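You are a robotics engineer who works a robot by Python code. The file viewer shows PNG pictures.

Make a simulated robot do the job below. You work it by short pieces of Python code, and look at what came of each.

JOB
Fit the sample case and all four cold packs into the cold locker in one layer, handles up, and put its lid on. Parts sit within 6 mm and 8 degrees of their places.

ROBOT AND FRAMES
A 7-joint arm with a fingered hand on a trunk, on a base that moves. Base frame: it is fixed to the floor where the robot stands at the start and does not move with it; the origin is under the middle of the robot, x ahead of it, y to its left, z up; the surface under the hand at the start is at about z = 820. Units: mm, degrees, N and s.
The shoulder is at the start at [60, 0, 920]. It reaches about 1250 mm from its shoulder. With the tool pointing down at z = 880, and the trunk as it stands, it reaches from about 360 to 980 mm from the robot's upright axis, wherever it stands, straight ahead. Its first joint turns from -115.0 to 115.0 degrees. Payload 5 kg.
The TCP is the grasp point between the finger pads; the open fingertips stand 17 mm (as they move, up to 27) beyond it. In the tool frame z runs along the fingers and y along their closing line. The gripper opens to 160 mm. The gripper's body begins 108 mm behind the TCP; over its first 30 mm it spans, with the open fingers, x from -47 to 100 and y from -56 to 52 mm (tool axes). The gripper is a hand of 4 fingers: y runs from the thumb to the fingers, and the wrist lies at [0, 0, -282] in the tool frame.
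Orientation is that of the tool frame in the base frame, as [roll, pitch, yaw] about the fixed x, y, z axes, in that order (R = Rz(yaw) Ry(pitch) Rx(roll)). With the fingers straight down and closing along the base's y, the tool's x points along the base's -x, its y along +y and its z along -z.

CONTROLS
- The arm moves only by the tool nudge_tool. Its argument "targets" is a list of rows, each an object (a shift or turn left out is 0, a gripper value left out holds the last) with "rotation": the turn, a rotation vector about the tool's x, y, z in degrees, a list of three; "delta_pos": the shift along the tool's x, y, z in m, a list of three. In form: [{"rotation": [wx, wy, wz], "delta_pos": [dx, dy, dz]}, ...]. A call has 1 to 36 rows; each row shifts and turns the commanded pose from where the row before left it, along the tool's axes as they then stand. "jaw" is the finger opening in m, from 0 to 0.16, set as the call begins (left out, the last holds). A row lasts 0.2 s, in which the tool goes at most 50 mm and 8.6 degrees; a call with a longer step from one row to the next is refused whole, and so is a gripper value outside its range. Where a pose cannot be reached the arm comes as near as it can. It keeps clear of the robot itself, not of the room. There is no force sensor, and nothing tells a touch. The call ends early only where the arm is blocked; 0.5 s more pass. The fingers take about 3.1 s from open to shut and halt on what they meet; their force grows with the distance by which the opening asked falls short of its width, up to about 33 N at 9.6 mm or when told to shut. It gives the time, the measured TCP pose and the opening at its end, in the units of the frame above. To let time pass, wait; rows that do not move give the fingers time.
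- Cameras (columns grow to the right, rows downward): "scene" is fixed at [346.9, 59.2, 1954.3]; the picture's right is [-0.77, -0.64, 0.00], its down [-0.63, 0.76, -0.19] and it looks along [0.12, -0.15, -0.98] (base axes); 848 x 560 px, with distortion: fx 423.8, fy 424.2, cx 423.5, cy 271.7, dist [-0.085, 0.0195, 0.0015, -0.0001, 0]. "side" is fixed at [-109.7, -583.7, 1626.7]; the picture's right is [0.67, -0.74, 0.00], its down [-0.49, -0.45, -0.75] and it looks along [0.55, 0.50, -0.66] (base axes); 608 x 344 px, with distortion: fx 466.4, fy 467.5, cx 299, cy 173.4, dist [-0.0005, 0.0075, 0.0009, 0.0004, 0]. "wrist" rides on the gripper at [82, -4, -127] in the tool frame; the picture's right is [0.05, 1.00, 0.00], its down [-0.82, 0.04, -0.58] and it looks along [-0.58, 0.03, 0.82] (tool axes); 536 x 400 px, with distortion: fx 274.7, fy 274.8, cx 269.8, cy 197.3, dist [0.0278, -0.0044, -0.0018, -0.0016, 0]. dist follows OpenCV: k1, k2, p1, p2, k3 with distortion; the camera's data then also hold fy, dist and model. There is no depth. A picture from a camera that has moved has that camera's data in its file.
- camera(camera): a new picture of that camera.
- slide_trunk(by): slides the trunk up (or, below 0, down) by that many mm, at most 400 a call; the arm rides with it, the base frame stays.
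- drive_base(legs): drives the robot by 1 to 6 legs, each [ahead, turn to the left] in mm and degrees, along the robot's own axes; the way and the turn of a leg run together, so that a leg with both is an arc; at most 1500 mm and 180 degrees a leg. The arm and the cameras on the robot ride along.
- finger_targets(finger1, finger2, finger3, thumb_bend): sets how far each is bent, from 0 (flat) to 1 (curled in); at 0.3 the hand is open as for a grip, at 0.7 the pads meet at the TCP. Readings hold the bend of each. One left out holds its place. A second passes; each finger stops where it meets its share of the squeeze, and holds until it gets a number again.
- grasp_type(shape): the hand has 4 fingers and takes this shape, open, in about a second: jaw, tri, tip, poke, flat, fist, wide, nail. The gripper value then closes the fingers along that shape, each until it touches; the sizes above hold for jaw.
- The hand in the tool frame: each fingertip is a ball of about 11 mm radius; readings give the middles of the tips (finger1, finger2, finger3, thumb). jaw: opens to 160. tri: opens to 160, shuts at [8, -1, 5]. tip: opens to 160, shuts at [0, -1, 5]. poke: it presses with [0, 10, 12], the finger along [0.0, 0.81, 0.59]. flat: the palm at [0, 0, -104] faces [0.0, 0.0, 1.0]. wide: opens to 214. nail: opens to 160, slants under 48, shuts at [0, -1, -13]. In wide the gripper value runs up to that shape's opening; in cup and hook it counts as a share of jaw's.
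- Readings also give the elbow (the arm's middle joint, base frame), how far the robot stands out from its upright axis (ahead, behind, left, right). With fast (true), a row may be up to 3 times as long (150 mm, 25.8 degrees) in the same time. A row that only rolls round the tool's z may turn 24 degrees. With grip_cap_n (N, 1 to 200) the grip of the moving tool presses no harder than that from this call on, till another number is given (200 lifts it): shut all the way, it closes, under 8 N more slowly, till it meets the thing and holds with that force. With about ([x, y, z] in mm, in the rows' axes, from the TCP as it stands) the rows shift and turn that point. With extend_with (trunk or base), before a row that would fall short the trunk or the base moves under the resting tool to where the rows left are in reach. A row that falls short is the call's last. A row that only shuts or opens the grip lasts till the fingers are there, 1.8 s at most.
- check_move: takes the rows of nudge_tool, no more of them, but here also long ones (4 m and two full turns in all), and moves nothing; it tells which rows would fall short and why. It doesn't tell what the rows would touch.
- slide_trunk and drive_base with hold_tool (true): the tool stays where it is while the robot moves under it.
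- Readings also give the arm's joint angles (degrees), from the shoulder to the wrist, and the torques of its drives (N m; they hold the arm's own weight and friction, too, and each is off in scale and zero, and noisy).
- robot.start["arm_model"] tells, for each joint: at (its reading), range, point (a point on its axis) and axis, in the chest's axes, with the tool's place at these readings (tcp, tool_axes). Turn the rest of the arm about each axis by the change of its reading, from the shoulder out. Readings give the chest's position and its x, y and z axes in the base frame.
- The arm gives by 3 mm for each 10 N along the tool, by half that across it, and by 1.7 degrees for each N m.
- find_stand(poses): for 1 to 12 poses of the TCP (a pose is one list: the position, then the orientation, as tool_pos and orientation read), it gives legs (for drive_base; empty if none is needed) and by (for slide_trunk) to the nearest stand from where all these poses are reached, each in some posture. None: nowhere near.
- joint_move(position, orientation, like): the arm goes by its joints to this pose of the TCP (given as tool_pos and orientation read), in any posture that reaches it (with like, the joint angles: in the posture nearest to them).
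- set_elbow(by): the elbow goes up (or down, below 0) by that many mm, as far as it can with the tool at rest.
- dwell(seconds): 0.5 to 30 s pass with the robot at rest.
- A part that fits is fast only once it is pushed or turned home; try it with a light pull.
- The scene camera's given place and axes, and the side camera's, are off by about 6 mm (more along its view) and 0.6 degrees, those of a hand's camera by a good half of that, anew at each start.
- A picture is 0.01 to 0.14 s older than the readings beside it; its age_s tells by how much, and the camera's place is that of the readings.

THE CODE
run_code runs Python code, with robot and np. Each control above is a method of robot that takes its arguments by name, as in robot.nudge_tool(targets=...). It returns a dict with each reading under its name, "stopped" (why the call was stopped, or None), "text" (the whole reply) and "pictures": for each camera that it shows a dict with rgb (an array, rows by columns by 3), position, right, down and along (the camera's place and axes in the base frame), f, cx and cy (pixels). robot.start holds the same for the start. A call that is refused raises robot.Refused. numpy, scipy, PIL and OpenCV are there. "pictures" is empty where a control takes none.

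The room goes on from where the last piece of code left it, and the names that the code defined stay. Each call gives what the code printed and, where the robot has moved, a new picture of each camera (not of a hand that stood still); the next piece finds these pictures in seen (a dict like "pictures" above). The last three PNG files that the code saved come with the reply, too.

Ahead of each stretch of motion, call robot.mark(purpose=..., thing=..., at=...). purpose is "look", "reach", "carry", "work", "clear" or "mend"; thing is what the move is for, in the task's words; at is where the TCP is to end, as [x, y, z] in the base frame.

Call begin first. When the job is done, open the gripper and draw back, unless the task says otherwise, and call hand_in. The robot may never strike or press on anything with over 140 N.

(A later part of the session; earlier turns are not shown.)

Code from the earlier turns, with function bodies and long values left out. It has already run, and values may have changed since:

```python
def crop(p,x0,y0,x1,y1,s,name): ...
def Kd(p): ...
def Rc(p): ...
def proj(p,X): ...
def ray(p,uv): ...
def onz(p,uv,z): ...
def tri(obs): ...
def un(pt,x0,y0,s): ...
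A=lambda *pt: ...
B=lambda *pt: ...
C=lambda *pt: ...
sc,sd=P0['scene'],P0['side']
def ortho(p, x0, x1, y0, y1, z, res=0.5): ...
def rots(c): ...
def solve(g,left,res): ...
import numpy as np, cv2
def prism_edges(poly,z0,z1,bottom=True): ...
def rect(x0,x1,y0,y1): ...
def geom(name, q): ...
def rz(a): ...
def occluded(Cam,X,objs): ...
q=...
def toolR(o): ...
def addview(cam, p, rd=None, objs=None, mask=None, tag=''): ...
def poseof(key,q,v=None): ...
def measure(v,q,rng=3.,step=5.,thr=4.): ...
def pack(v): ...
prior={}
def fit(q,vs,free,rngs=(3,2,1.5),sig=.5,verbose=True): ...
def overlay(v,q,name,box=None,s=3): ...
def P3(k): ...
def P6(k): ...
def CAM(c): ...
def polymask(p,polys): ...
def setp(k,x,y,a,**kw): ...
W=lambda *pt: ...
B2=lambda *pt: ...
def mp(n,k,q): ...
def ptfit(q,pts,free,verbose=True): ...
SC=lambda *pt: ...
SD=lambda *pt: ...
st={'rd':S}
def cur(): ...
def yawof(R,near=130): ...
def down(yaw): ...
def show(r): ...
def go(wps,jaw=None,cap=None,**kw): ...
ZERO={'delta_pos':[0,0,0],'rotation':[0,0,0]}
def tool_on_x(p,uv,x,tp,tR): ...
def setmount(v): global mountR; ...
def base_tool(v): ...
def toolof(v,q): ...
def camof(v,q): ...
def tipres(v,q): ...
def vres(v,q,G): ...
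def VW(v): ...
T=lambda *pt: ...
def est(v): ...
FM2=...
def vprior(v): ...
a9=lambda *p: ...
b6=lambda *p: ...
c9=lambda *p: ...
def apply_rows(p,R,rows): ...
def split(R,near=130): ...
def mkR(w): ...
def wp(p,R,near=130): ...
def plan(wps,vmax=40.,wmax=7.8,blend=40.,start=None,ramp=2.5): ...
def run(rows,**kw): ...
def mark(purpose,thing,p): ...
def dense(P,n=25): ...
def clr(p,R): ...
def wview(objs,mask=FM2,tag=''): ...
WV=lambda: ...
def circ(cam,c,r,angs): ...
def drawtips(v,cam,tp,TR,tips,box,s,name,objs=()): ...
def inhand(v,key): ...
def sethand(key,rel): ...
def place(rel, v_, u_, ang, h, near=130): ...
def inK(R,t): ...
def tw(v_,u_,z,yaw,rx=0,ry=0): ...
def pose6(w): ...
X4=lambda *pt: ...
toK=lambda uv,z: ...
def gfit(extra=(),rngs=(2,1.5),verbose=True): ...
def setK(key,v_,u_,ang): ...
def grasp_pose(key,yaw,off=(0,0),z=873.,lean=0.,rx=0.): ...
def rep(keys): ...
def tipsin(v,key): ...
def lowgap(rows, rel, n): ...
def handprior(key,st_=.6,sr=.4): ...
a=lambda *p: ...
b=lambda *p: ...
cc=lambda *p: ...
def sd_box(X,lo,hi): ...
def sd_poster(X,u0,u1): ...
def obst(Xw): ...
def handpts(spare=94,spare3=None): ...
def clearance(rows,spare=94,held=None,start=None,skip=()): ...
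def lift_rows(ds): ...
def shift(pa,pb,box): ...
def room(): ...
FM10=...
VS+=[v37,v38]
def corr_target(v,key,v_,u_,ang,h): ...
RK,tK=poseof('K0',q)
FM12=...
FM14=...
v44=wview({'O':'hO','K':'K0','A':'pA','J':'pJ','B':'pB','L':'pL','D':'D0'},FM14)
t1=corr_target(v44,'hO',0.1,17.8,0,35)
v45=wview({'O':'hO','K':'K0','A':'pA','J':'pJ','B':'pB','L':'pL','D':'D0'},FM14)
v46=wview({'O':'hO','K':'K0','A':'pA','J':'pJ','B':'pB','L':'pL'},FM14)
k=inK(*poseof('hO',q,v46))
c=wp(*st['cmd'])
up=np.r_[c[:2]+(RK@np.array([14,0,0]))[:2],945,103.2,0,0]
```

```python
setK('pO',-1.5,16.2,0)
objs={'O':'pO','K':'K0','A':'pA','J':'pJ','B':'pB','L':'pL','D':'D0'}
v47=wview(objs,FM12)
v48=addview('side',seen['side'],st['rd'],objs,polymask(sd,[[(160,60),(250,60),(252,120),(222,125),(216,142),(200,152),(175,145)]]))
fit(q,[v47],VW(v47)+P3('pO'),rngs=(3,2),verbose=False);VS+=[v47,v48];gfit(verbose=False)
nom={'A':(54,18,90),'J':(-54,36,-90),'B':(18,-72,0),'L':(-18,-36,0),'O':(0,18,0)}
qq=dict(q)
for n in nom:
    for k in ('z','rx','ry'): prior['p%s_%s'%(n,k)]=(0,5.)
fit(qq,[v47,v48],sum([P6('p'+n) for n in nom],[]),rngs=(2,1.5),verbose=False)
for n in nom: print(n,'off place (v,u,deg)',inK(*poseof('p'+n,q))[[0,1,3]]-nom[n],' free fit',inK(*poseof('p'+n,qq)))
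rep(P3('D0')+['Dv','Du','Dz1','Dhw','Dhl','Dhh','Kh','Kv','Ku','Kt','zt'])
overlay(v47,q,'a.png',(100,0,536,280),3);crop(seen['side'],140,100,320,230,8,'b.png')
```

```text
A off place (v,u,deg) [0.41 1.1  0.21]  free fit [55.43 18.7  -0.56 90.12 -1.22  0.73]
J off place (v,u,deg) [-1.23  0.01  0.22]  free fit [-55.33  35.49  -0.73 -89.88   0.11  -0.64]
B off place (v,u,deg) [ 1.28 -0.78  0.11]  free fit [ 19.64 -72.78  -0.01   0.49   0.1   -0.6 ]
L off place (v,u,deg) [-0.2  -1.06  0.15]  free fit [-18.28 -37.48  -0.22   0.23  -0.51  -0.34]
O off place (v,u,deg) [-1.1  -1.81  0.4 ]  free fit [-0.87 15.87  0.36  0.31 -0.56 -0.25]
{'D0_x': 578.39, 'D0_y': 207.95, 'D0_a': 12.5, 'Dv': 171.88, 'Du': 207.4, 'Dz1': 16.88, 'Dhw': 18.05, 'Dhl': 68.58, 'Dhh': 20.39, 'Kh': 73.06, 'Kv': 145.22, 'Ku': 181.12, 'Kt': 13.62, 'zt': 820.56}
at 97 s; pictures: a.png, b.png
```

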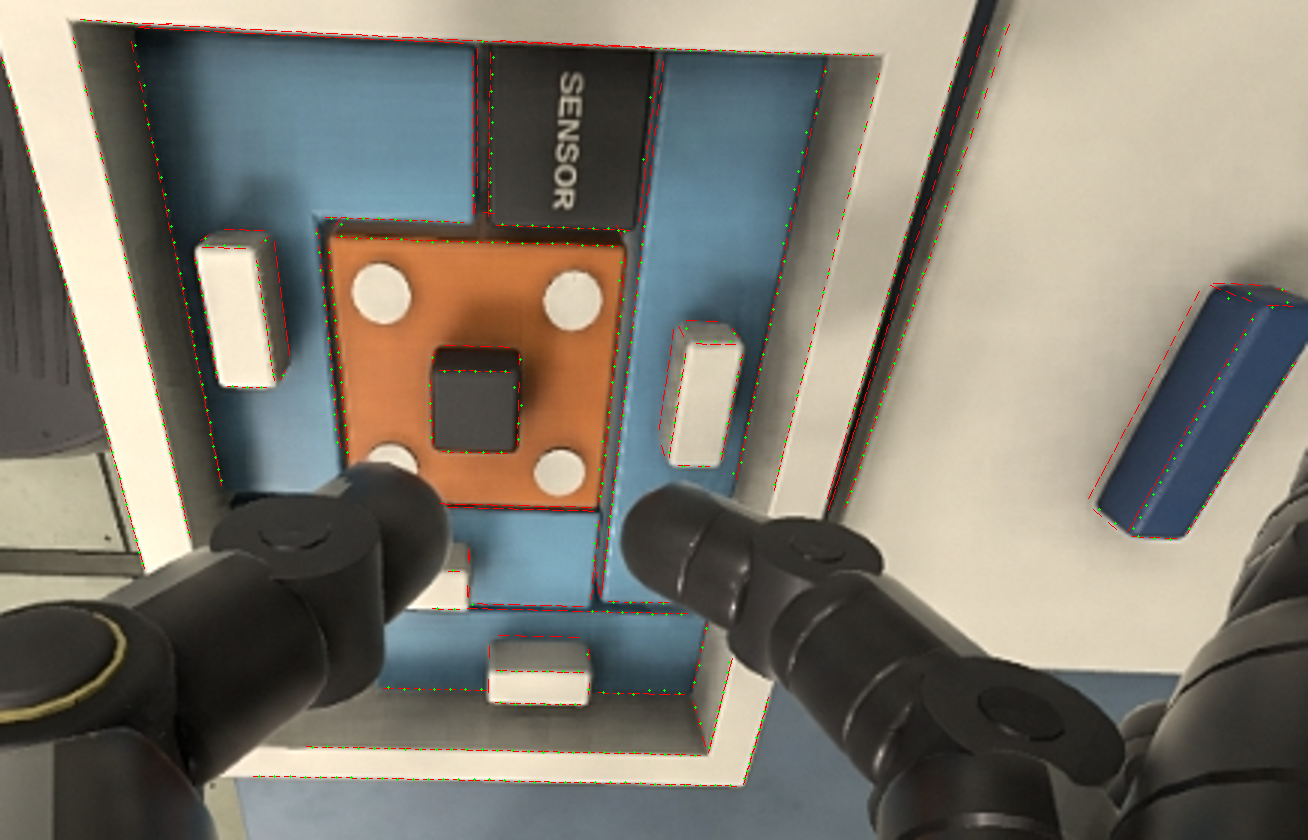

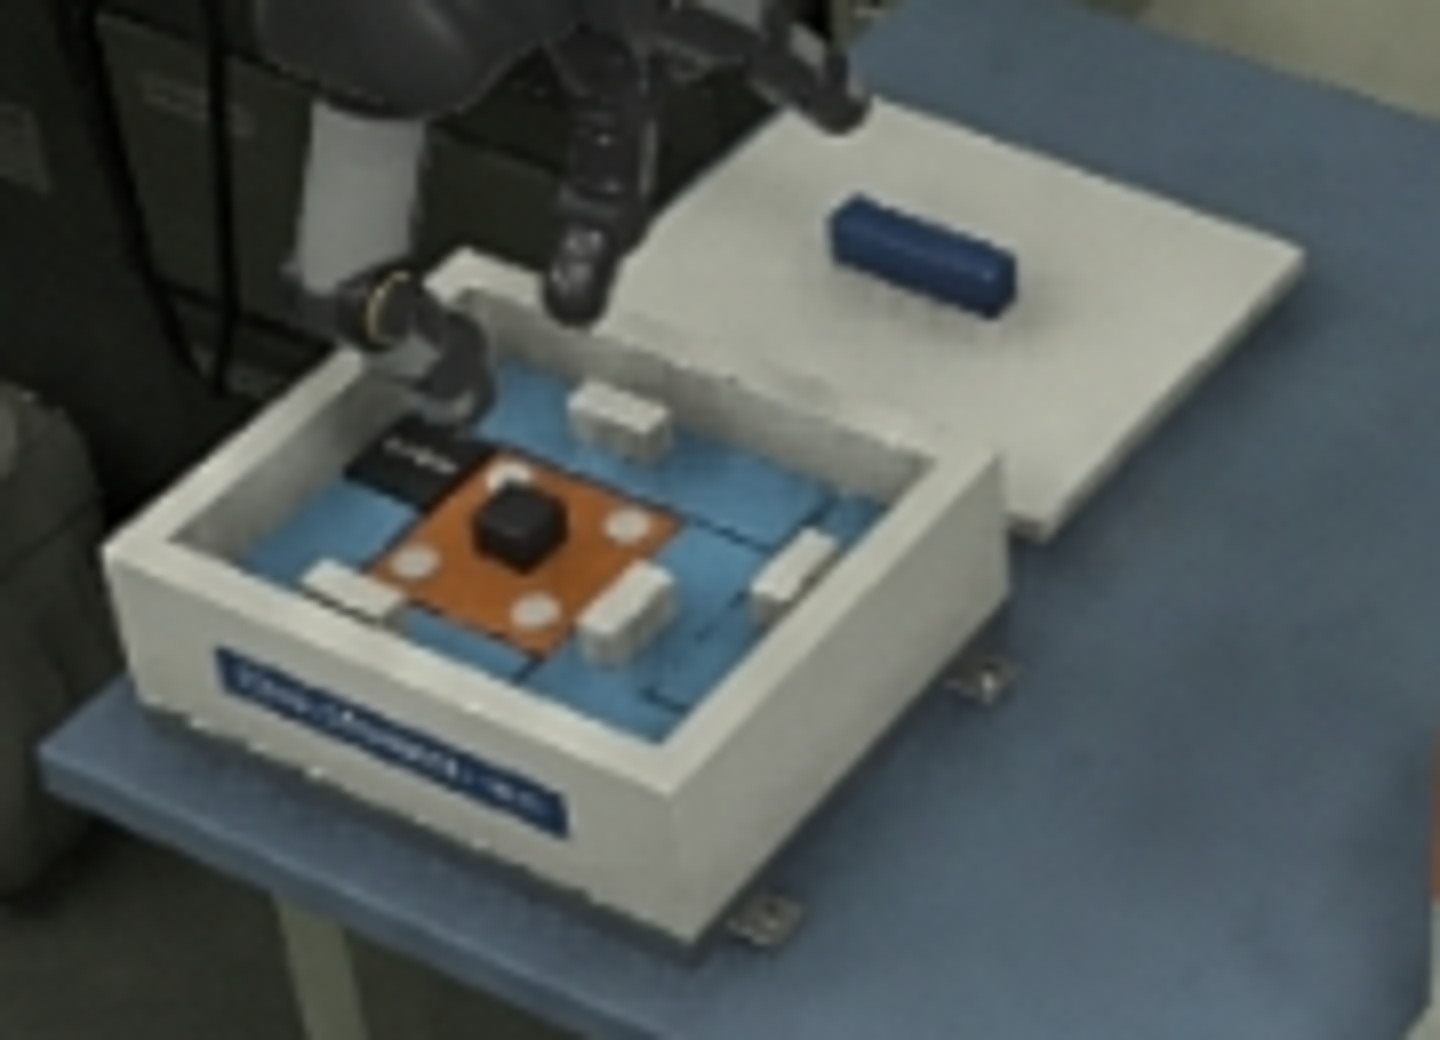

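```python
g=grasp_pose('D0',q['D0_a']+90,z=857.5);hv=g.copy();hv[2]=892
mark('reach','locker lid',g)
r=robot.grasp_type(shape='jaw');st['rd']=r;show(r)
c=wp(*st['cmd'])
rows=plan([np.r_[g[0]-25,g[1]-5,942,g[3],0,0],hv],blend=35,vmax=24)
print(len(rows));r=run(rows,jaw=0.033)
```

```text
t 97.7 stopped None pos [388.9, 172.9, 944.5] ori [179.5, 0.1, 102.9] open 159.3 
 tips [[29.5, 91.9, 6.2], [-0.1, 85.7, 7.4], [-29.2, 91.7, 5.8], [0.3, -89.4, 5.9]] 
 j [-26.4, 0.4, -4.8, 119.8, -0.2, 59.3, 8.9] tq [-0.91, -14.81, -0.61, -15.32, -0.08, -0.14, 0.06] chest [-108.1, -0.0, 923.8]
11
t 100.4 stopped None pos [579.4, 208.0, 894.3] ori [179.8, 0.1, 102.4] open 36.0 
 tips [[30.2, 25.0, 5.7], [0.2, 24.1, 7.2], [-29.0, 23.8, 4.7], [0.3, -31.1, 3.4]] 
 j [-22.1, 23.4, -5.2, 96.1, 2.2, 60.4, 4.1] tq [-1.03, -28.62, -0.78, -14.63, -0.01, -0.13, 0.02] chest [-108.1, 0.1, 923.8]
 cmd [579.37 208.17 892.   102.5   -0.     0.  ] err [ 0.03 -0.17  2.3 ] [-0.05 -0.22 -0.1 ]
at 100 s; pictures: scene, wrist, side
```

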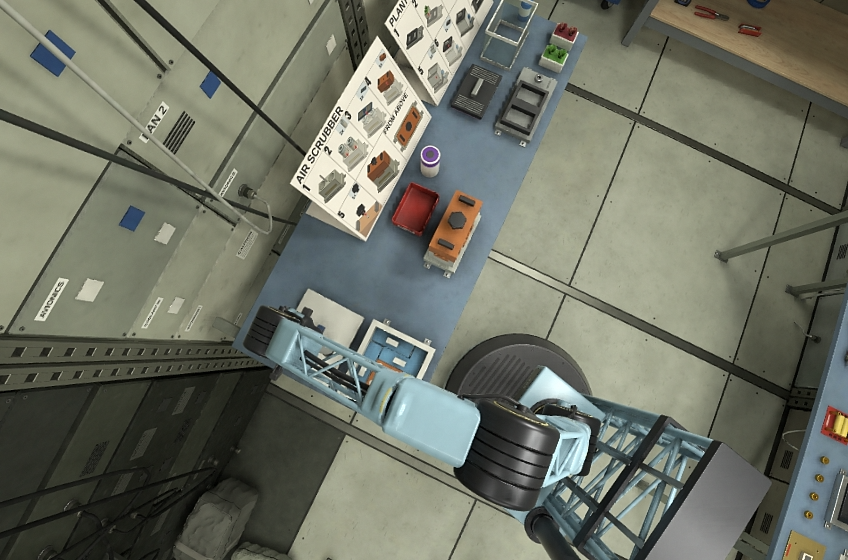

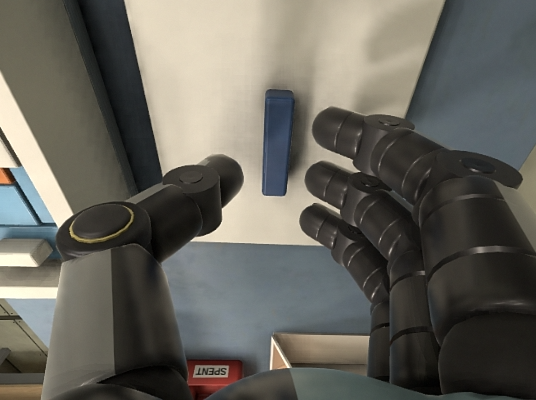

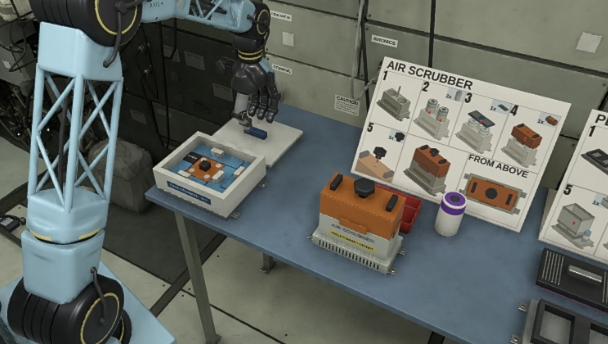

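```python
FJ=[FM2[0],[(295,215),(300,175),(308,120),(330,100),(415,115),(450,145),(520,160),(536,190),(536,400),(362,400),(365,300),(325,250)],FM2[2]]
v49=wview({'D':'D0','K':'K0','B':'pB','A':'pA'},FJ)
fit(q,[v49],VW(v49),rngs=(3,2));VS.append(v49);gfit(verbose=False)
rep(P3('D0')+['Dv','Du','Dz1','Dhw','Dhl','Dhh','zt']+P3('K0'));R,t=poseof('D0',q);tp,TR=est(v49);print((tp+np.array(v49['tips'])@TR.T-t)@R,tp-st['cmd'][0])
overlay(v49,q,'a.png',(60,0,480,280),3)
```

```text
views [(49, 'wrist', 239, 0.17)]

{'D0_x': 578.54, 'D0_y': 207.96, 'D0_a': 12.5, 'Dv': 172.27, 'Du': 207.44, 'Dz1': 16.91, 'Dhw': 17.64, 'Dhl': 68.6, 'Dhh': 20.49, 'zt': 820.52, 'K0_x': 379.93, 'K0_y': 154.75, 'K0_a': 13.65}
[[ 25.76  29.54  68.31]
 [ 24.81  -0.46  66.89]
 [ 24.45 -29.65  69.47]
 [-30.4   -0.25  70.53]] [-0.02 -0.64  2.54]
at 100 s; pictures: a.png
```

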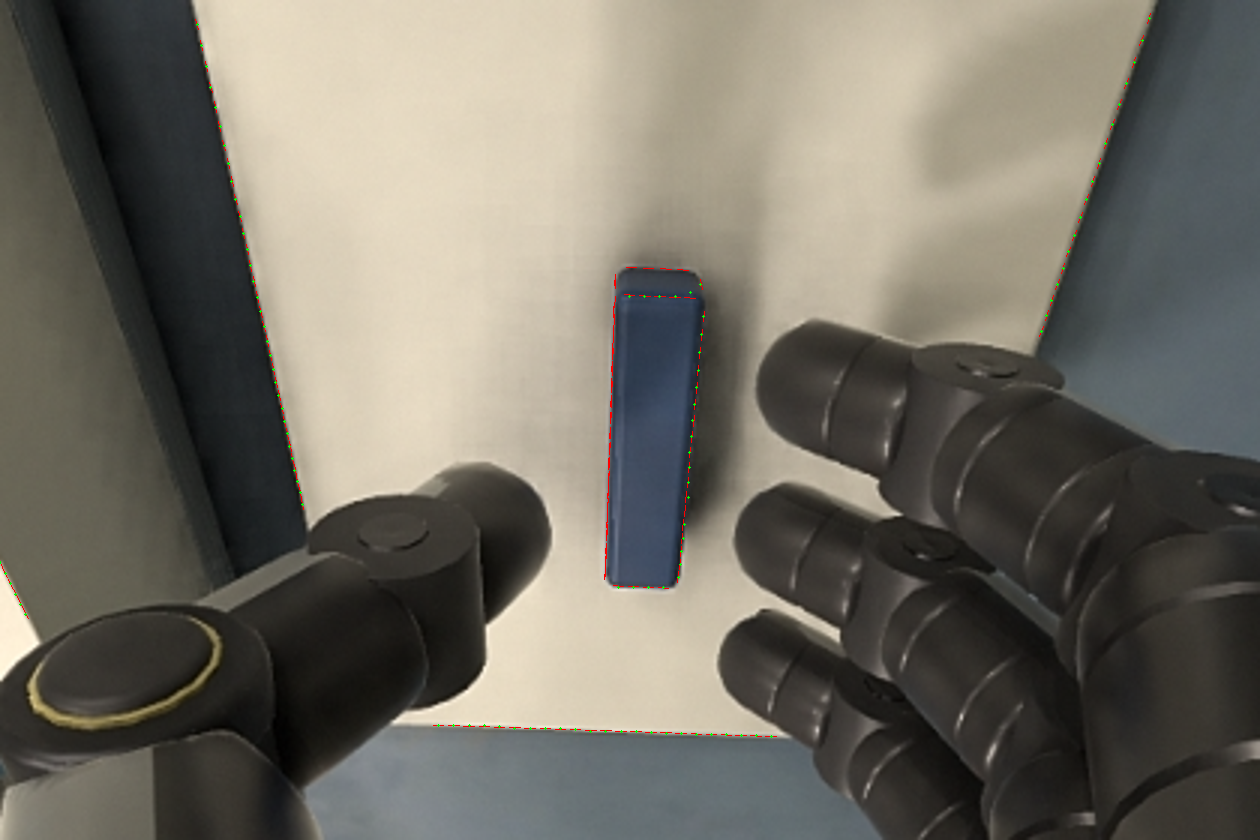

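```python
g=grasp_pose('D0',q['D0_a']+90.2,z=856.6,off=(0.7,0));print(g)
mark('reach','locker lid',g)
r=go([g],vmax=12)
```

```text
[580.2  208.33 856.6  102.7    0.     0.  ]
5 rows
t 101.9 stopped None pos [581.8, 207.3, 857.9] ori [179.8, 0.1, 102.4] open 32.9 
 tips [[29.7, 27.9, 5.8], [0.5, 26.5, 5.9], [-30.0, 26.7, 6.3], [-0.5, -28.5, 4.3]] 
 j [-22.0, 25.3, -4.9, 98.1, 2.4, 56.5, 4.0] tq [-1.08, -28.93, -0.98, -13.75, -0.15, -0.18, 0.06] chest [-108.1, 0.1, 923.8]
 cmd [580.2  208.33 856.6  102.7    0.    -0.  ] err [ 1.6  -1.03  1.3 ] [-0.05 -0.22 -0.3 ]
at 102 s; pictures: scene, wrist, side
```

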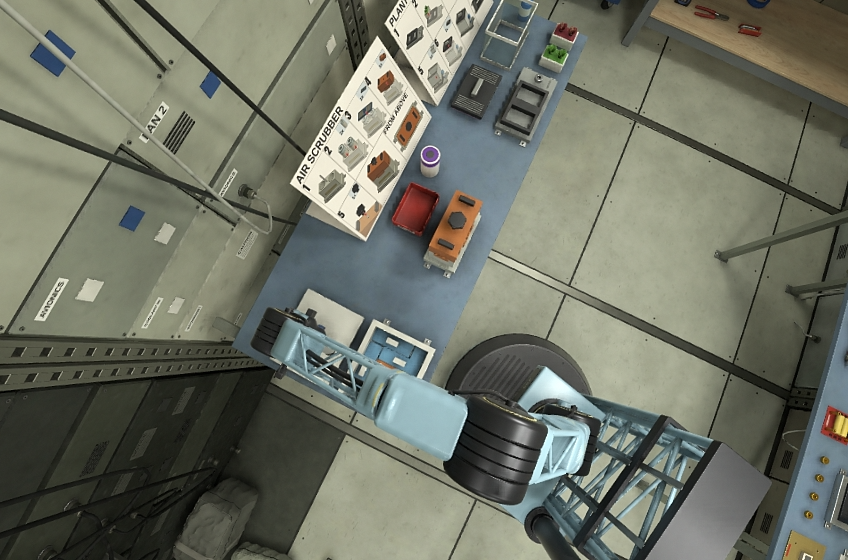

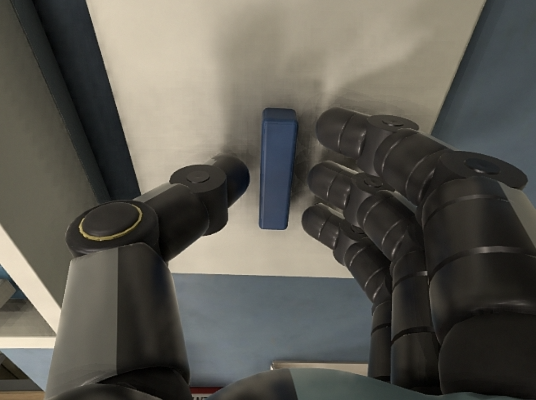

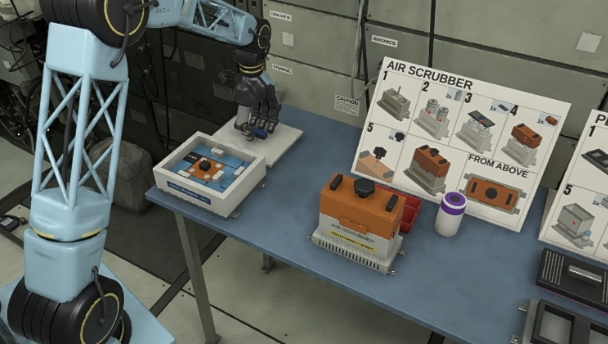

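```python
r=run([ZERO]*4,jaw=0.004,grip_cap_n=33);print(r['bend'])
```

```text
t 103.8 stopped None pos [582.0, 207.3, 857.8] ori [179.7, 0.1, 102.4] open 14.9 
 tips [[29.8, 15.3, 6.2], [0.1, 14.3, 6.1], [-30.0, 15.1, 5.8], [0.0, -19.9, 2.5]] 
 j [-22.0, 25.3, -5.0, 98.1, 2.4, 56.4, 4.0] tq [0.25, -29.24, -1.33, -14.31, 0.13, -0.19, -0.04] chest [-108.1, 0.1, 923.8]
 cmd [580.2  208.33 856.6  102.7    0.    -0.  ] err [ 1.8  -1.03  1.2 ] [-0.03 -0.31 -0.3 ]
[0.68, 0.68, 0.68, 0.66]
at 104 s; pictures: scene, wrist, side
```

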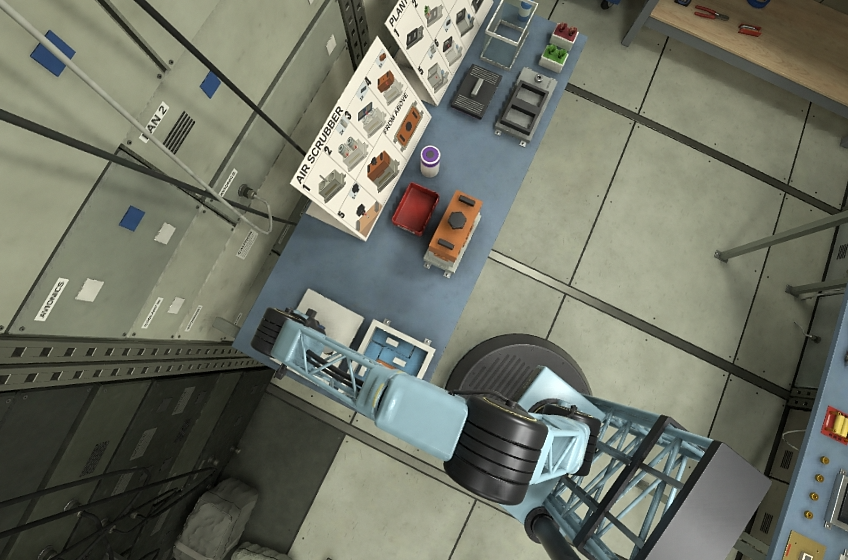

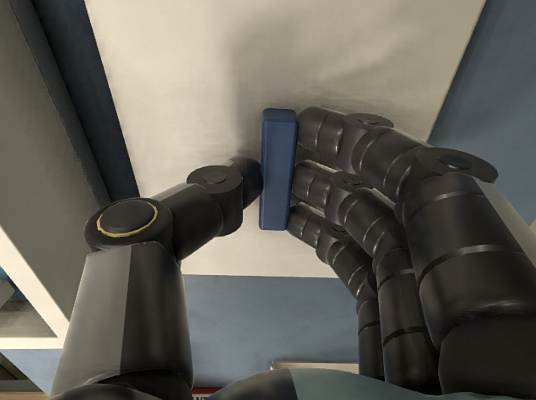

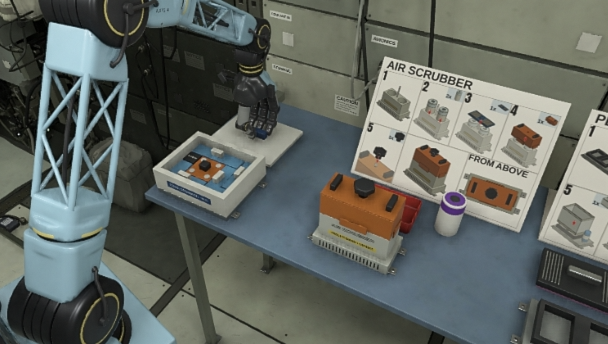

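```python
FJ2=[FM10[0],[(283,215),(288,170),(293,115),(315,100),(395,110),(430,140),(500,158),(536,230),(536,400),(350,400),(352,300),(312,250)],FM2[2]]
v50=wview({'D':'D1','K':'K0'},FJ2)
for k in 'xya': q['D1_'+k]=q['D0_'+k]
fit(q,[v50],VW(v50)+P3('D1'),rngs=(3,2,1.5))
relD=inhand(v50,'D1');sethand('hD',relD);rep(P6('hD'))
rim=q['Kh']-q['Kf']
h=place(relD,-1.5,-0.5,0,rim+10);h[4:]=0;print(h,rim)
c=wp(*st['cmd'])
wps=[np.r_[c[0]+2,c[1],962,c[3],0,0],np.r_[h[0]+10,h[1]+2,960,h[3],0,0],h]
rows=plan(wps,blend=[22,15],vmax=26,ramp=3)
print([inK(R@relD[0],p+R@relD[1])[[0,2]].round(0).tolist() for p,R in apply_rows(*st['cmd'],rows)])
ck=robot.check_move(targets=rows)['text'];print(ck)
if ck.startswith('every'):
    mark('carry','locker lid',place(relD,0,0,0,rim-6));r=run(rows)
```

```text
views [(50, 'wrist', 165, 0.16)]
D1_x=577.98(0.1), D1_y=206.73(0.4), D1_a=12.30(0.1)
{'hD_x': 0.27, 'hD_y': 2.24, 'hD_a': -90.03, 'hD_z': -37.35, 'hD_rx': 0.18, 'hD_ry': 0.3}
[380.62 154.24 941.   103.69   0.     0.  ] 58.82788429936226
[[205.0, -7.0], [205.0, 9.0], [206.0, 33.0], [206.0, 57.0], [204.0, 81.0], [183.0, 90.0], [159.0, 89.0], [134.0, 89.0], [110.0, 89.0], [86.0, 89.0], [62.0, 88.0], [38.0, 88.0], [14.0, 87.0], [2.0, 76.0], [-2.0, 69.0]]
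every row is in reach
fingertips at the last pose, as now bent (base frame): [[389.0, 188.0, 937.0], [396.0, 158.0, 937.0], [403.0, 129.0, 937.0], [362.0, 150.0, 939.0]]
t 107.3 stopped None pos [381.0, 156.2, 942.8] ori [179.4, -0.1, 103.4] open 14.7 
 tips [[29.8, 15.3, 6.2], [0.1, 14.3, 6.1], [-30.0, 15.1, 5.8], [0.0, -19.9, 2.5]] 
 j [-23.2, -0.9, -3.4, 121.6, 0.0, 58.8, 6.5] tq [-0.71, -14.68, -0.24, -15.47, -0.02, -0.09, -0.03] chest [-108.1, -0.0, 923.8]
 cmd [380.62 154.24 941.   103.69  -0.    -0.  ] err [0.38 1.96 1.8 ] [ 0.24 -0.56 -0.29]
at 107 s; pictures: scene, wrist, side
```

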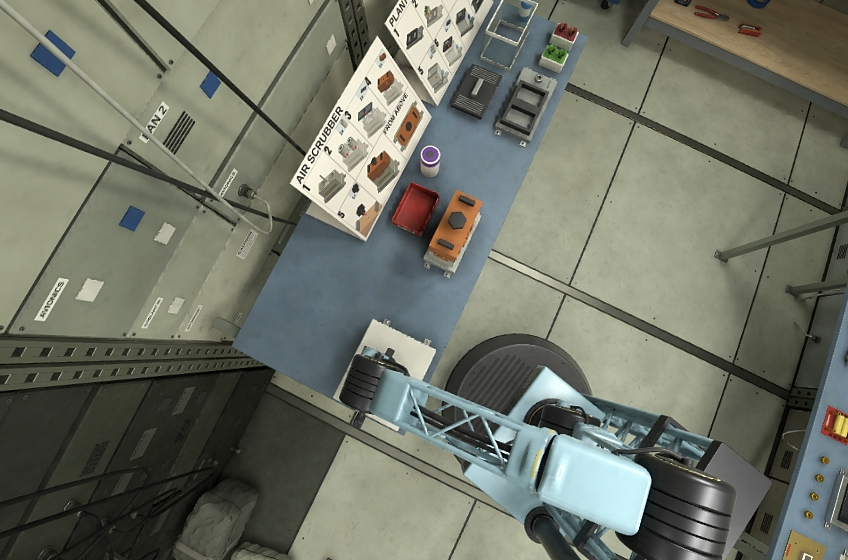

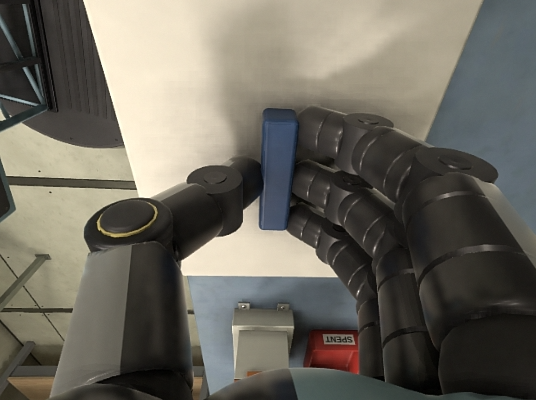

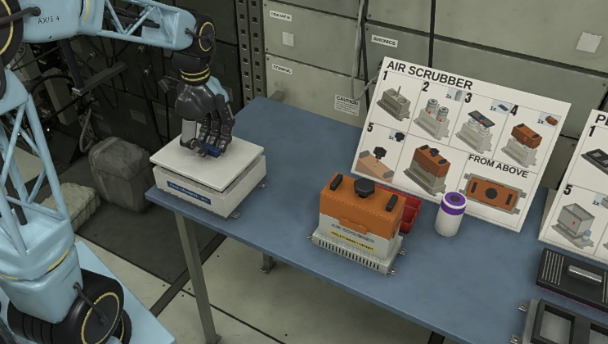

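```python
def lidviews():
    vw=wview({'D':'hD'},FJ2)
    vs=addview('side',seen['side'],st['rd'],{'D':'hD','K':'K0'},polymask(sd,[[(172,70),(240,70),(238,140),(226,160),(200,160),(178,146)]]));vs['link']=vw
    vc=addview('scene',seen['scene'],st['rd'],{'D':'hD','K':'K0'},polymask(sc,[[(335,375),(350,345),(395,342),(412,372),(470,385),(470,445),(385,428),(338,408)]]));vc['link']=vw
    return vw,vs,vc
vw,vs,vc=lidviews();handprior('hD',.5,.5)
print('by reading',inK(*poseof('hD',q,vw)))
fit(q,[vw,vs,vc],VW(vw)+P6('hD')+['Dz0'],rngs=(2,1.5,1.5))
print('lid',inK(*poseof('hD',q,vw)),est(vw)[0],vw['tp'],vw['tp_cam'])
overlay(vs,q,'a.png',(140,120,280,225),10);overlay(vc,q,'b.png',(325,310,445,440),8);overlay(vw,q,'c.png',(60,0,500,300),3)
```

```text
by reading [-0.6   1.82 71.48 -0.28  0.27 -0.23]
views [(51, 'wrist', 98, 0.06), (52, 'side', 49, 0.28), (53, 'scene', 7, 0.16)]
hD_x=0.10(0.1), hD_y=2.61(0.1), hD_a=-90.13(0.1), hD_z=-37.63(0.1), hD_rx=-0.15(0.0), hD_ry=1.52(0.2), Dz0=11.16(100.0)
lid [-1.4   2.11 71.63 -0.39 -0.04  0.99] [380.32 156.82 944.09] [381.  156.2 942.8] [380.68 156.8  944.51]
at 107 s; pictures: a.png, b.png, c.png
```

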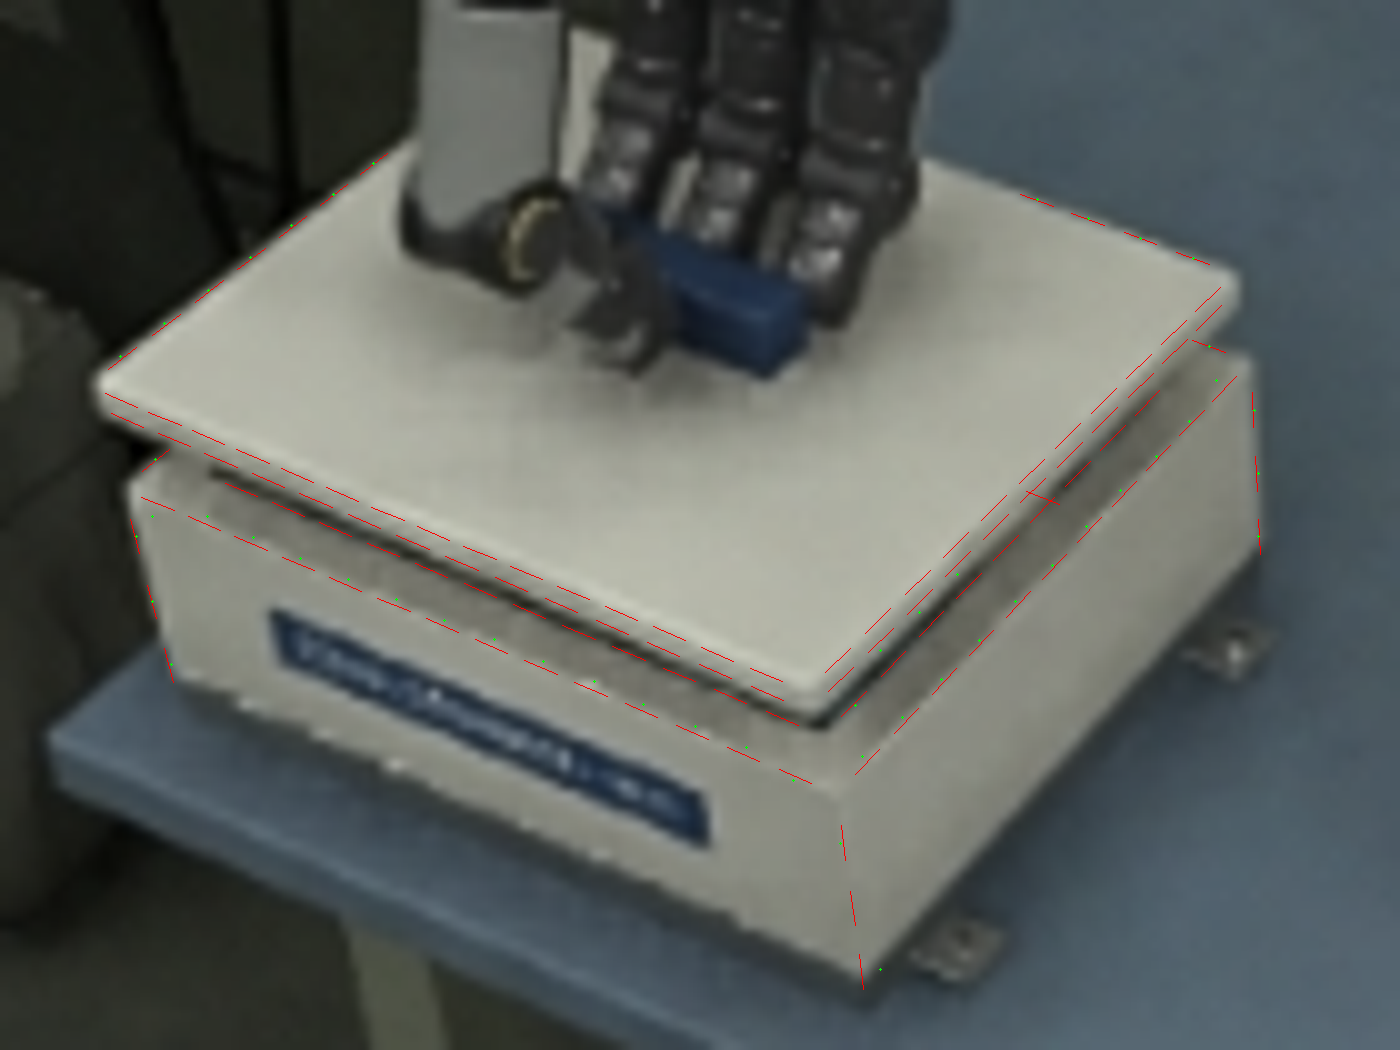

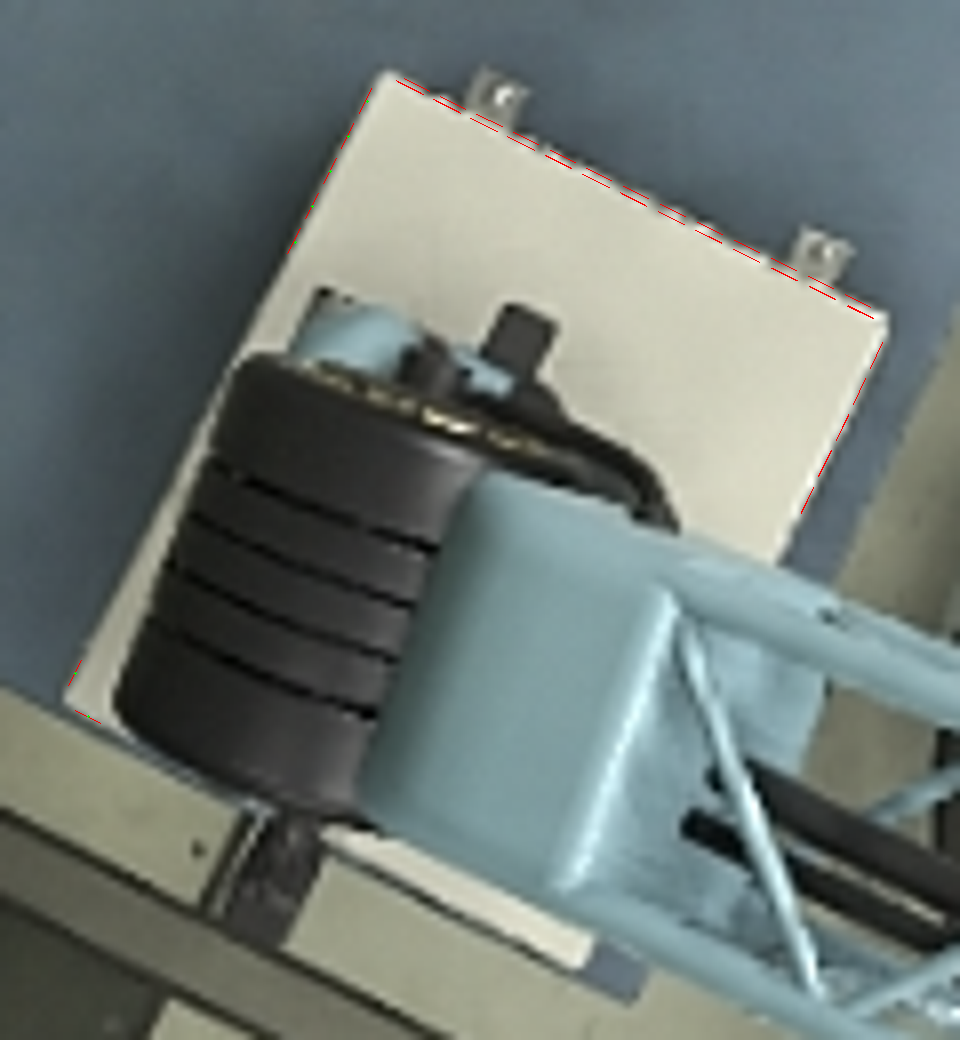

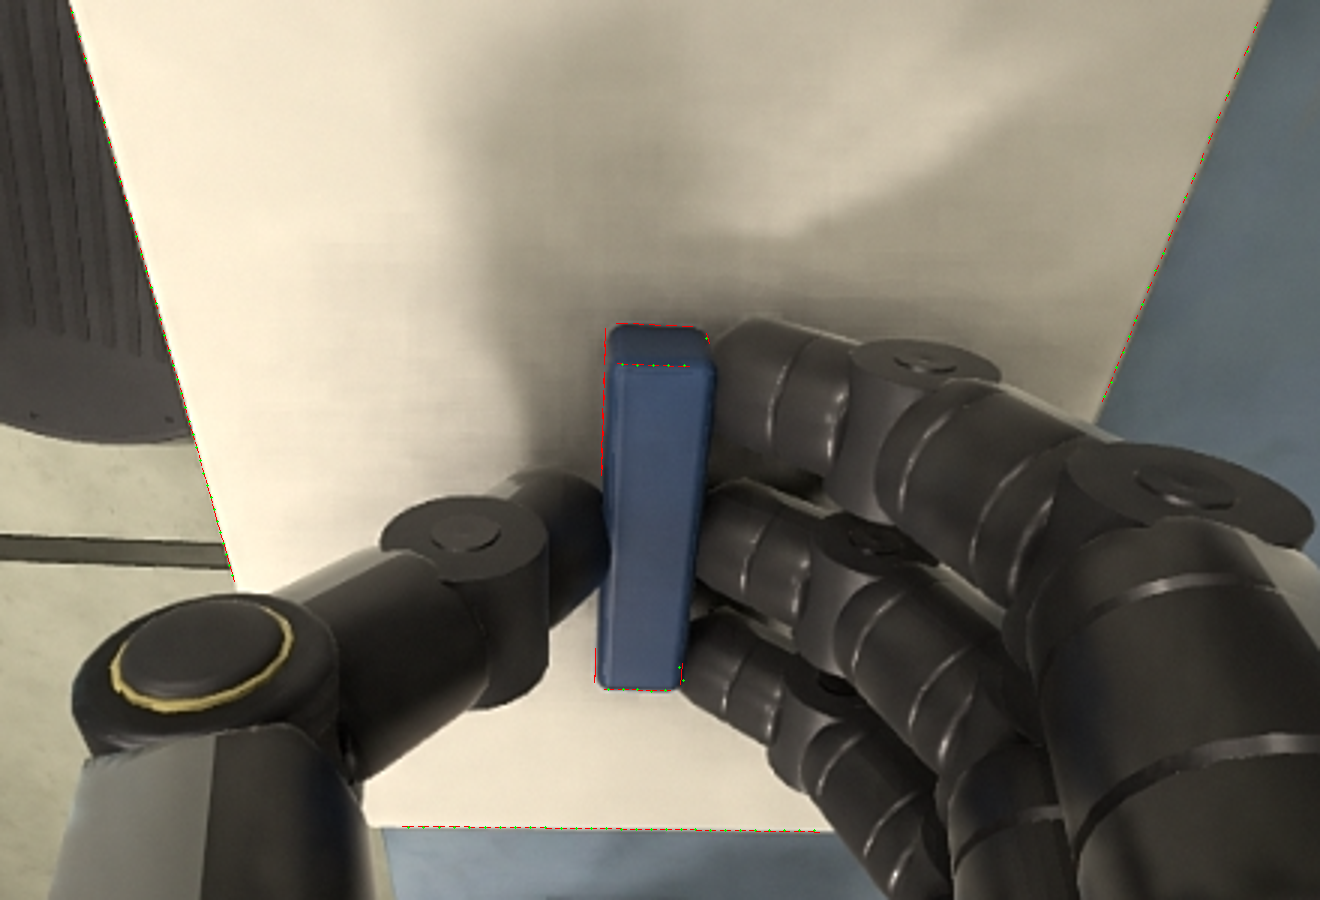

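```python
import inspect
q['Dz0']=6.0
print({k:round(v,2) for k,v in q.items() if k.startswith(('D','K','hD'))})
print(wp(*st['cmd']), rim)
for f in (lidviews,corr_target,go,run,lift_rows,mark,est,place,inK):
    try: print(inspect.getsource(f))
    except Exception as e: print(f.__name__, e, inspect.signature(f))
print(st['rd']['text'])
```

```text
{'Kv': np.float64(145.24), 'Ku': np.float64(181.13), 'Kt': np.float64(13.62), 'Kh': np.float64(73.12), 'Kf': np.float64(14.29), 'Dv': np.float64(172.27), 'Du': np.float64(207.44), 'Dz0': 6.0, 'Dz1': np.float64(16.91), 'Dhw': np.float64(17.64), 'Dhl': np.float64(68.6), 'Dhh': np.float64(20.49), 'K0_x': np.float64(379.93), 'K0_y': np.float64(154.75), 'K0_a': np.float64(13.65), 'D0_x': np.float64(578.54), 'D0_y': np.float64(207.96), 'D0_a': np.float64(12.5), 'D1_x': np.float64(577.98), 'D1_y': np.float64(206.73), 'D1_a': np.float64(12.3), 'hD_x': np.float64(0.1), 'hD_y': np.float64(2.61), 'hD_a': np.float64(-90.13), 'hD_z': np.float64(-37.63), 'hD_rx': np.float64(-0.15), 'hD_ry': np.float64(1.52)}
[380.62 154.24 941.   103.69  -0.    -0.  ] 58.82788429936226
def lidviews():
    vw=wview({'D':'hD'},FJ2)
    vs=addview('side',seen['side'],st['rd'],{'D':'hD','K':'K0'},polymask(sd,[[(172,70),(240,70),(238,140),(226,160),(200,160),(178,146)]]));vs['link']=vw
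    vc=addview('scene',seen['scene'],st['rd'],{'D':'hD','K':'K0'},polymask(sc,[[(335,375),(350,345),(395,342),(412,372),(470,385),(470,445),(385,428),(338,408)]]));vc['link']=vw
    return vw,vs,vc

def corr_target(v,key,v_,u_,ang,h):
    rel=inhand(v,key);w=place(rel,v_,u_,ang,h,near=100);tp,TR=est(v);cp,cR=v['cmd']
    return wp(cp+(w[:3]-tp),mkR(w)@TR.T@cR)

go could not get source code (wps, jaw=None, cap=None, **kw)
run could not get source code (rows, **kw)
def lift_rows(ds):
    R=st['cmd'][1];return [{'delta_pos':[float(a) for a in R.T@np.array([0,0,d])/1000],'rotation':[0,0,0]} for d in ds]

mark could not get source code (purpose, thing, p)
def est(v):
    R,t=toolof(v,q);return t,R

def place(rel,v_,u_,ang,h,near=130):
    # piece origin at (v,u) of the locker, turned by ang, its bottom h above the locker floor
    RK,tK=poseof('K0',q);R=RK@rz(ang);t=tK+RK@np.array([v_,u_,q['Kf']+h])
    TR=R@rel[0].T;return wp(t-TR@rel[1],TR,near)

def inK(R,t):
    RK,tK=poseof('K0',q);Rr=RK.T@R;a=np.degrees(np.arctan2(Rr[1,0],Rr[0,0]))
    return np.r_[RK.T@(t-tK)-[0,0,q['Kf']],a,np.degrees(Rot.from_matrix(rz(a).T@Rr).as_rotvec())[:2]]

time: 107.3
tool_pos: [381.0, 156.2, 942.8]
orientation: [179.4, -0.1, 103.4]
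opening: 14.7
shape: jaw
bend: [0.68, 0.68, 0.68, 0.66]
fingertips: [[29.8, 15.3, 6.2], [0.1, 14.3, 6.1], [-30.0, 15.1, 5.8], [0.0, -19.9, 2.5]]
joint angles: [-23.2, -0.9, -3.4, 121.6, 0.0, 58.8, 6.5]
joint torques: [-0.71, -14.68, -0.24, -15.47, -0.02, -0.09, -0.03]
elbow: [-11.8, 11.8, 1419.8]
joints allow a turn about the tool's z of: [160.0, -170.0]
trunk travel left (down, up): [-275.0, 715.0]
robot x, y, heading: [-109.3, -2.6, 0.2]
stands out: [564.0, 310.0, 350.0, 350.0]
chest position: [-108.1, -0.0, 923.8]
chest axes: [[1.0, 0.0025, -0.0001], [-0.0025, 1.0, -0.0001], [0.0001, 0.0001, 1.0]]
at 107 s; pictures: none, as the robot has not moved
```

```python
print(inK(*poseof('hD',q,vw)))
w=corr_target(vw,'hD',0,0,0,rim+2);print(w)
print(est(vw)[0], vw['cmd'][0])
overlay(vw,q,'a.png',(0,0,536,400),2)
overlay(vs,q,'b.png',(130,60,330,260),5)
overlay(vc,q,'c.png',(290,230,490,430),5)
```

```text
[-1.4   2.11 71.63 -0.39 -0.04  0.99]
[381.85 152.36 930.23 104.07  -0.99   0.03]
[380.32 156.82 944.09] [380.62 154.24 941.  ]
at 107 s; pictures: a.png, b.png, c.png
```

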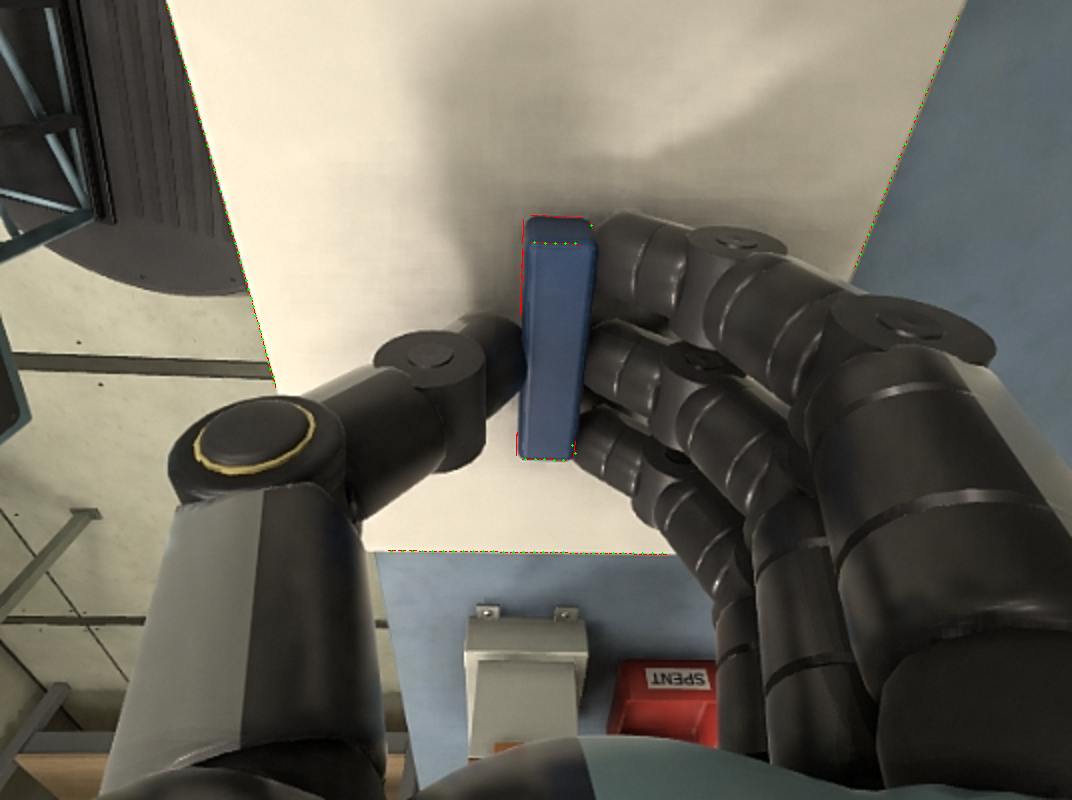

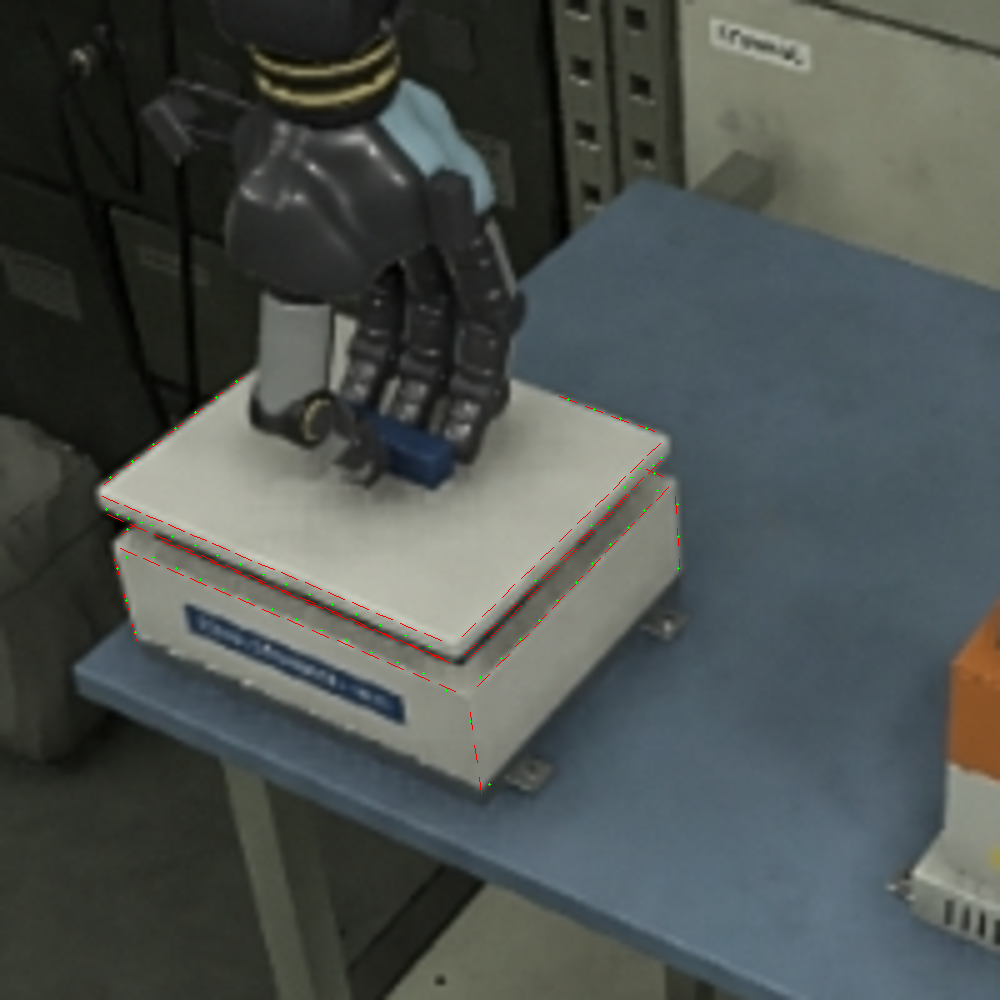

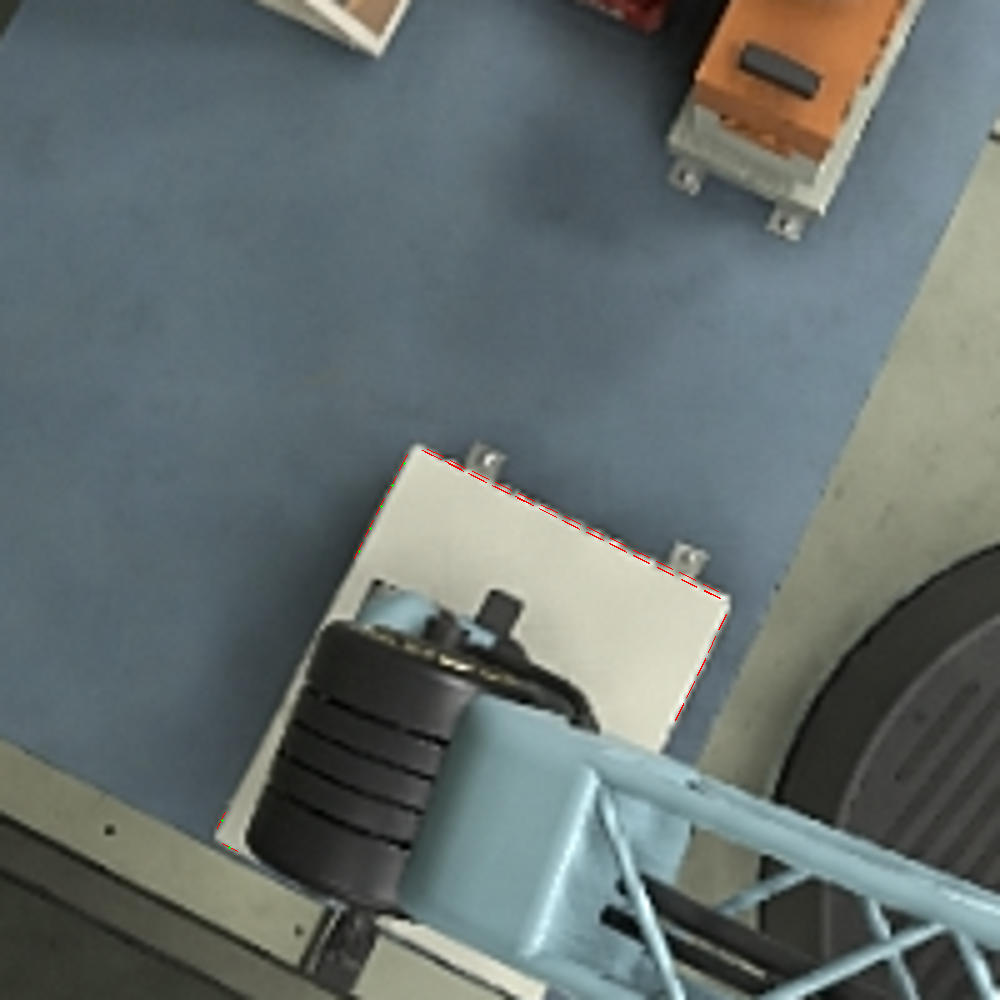

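```python
w=np.array([381.6,152.5,930.2,104.03,-0.6,0.0])
w1=w.copy();w1[2]=934
w2=w.copy();w2[2]=922.5
mark('carry','locker lid',w2)
r=go([w1,w2],vmax=6,blend=2)
print(st['rd']['tool_pos'],st['rd']['orientation'],st['rd']['opening'],st['rd']['joint torques'] if 'joint torques' in st['rd'] else st['rd']['text'])
```

```text
5 rows
t 108.9 stopped None pos [383.2, 153.6, 926.8] ori [179.1, 0.1, 103.7] open 15.3 
 tips [[30.2, 14.8, 4.7], [0.1, 14.3, 6.1], [-30.0, 15.1, 5.8], [0.0, -19.9, 2.5]] 
 j [-23.0, 0.1, -3.4, 123.0, -0.2, 56.1, 6.2] tq [1.55, -12.06, -2.07, -13.22, -0.71, -0.63, 0.14] chest [-108.4, 0.1, 923.9]
 cmd [381.6  152.5  922.5  104.03  -0.6   -0.  ] err [1.6 1.1 4.3] [-0.03 -0.32 -0.33]
[383.2, 153.6, 926.8] [179.1, 0.1, 103.7] 15.3 [1.55, -12.06, -2.07, -13.22, -0.71, -0.63, 0.14]
at 109 s; pictures: scene, wrist, side
```

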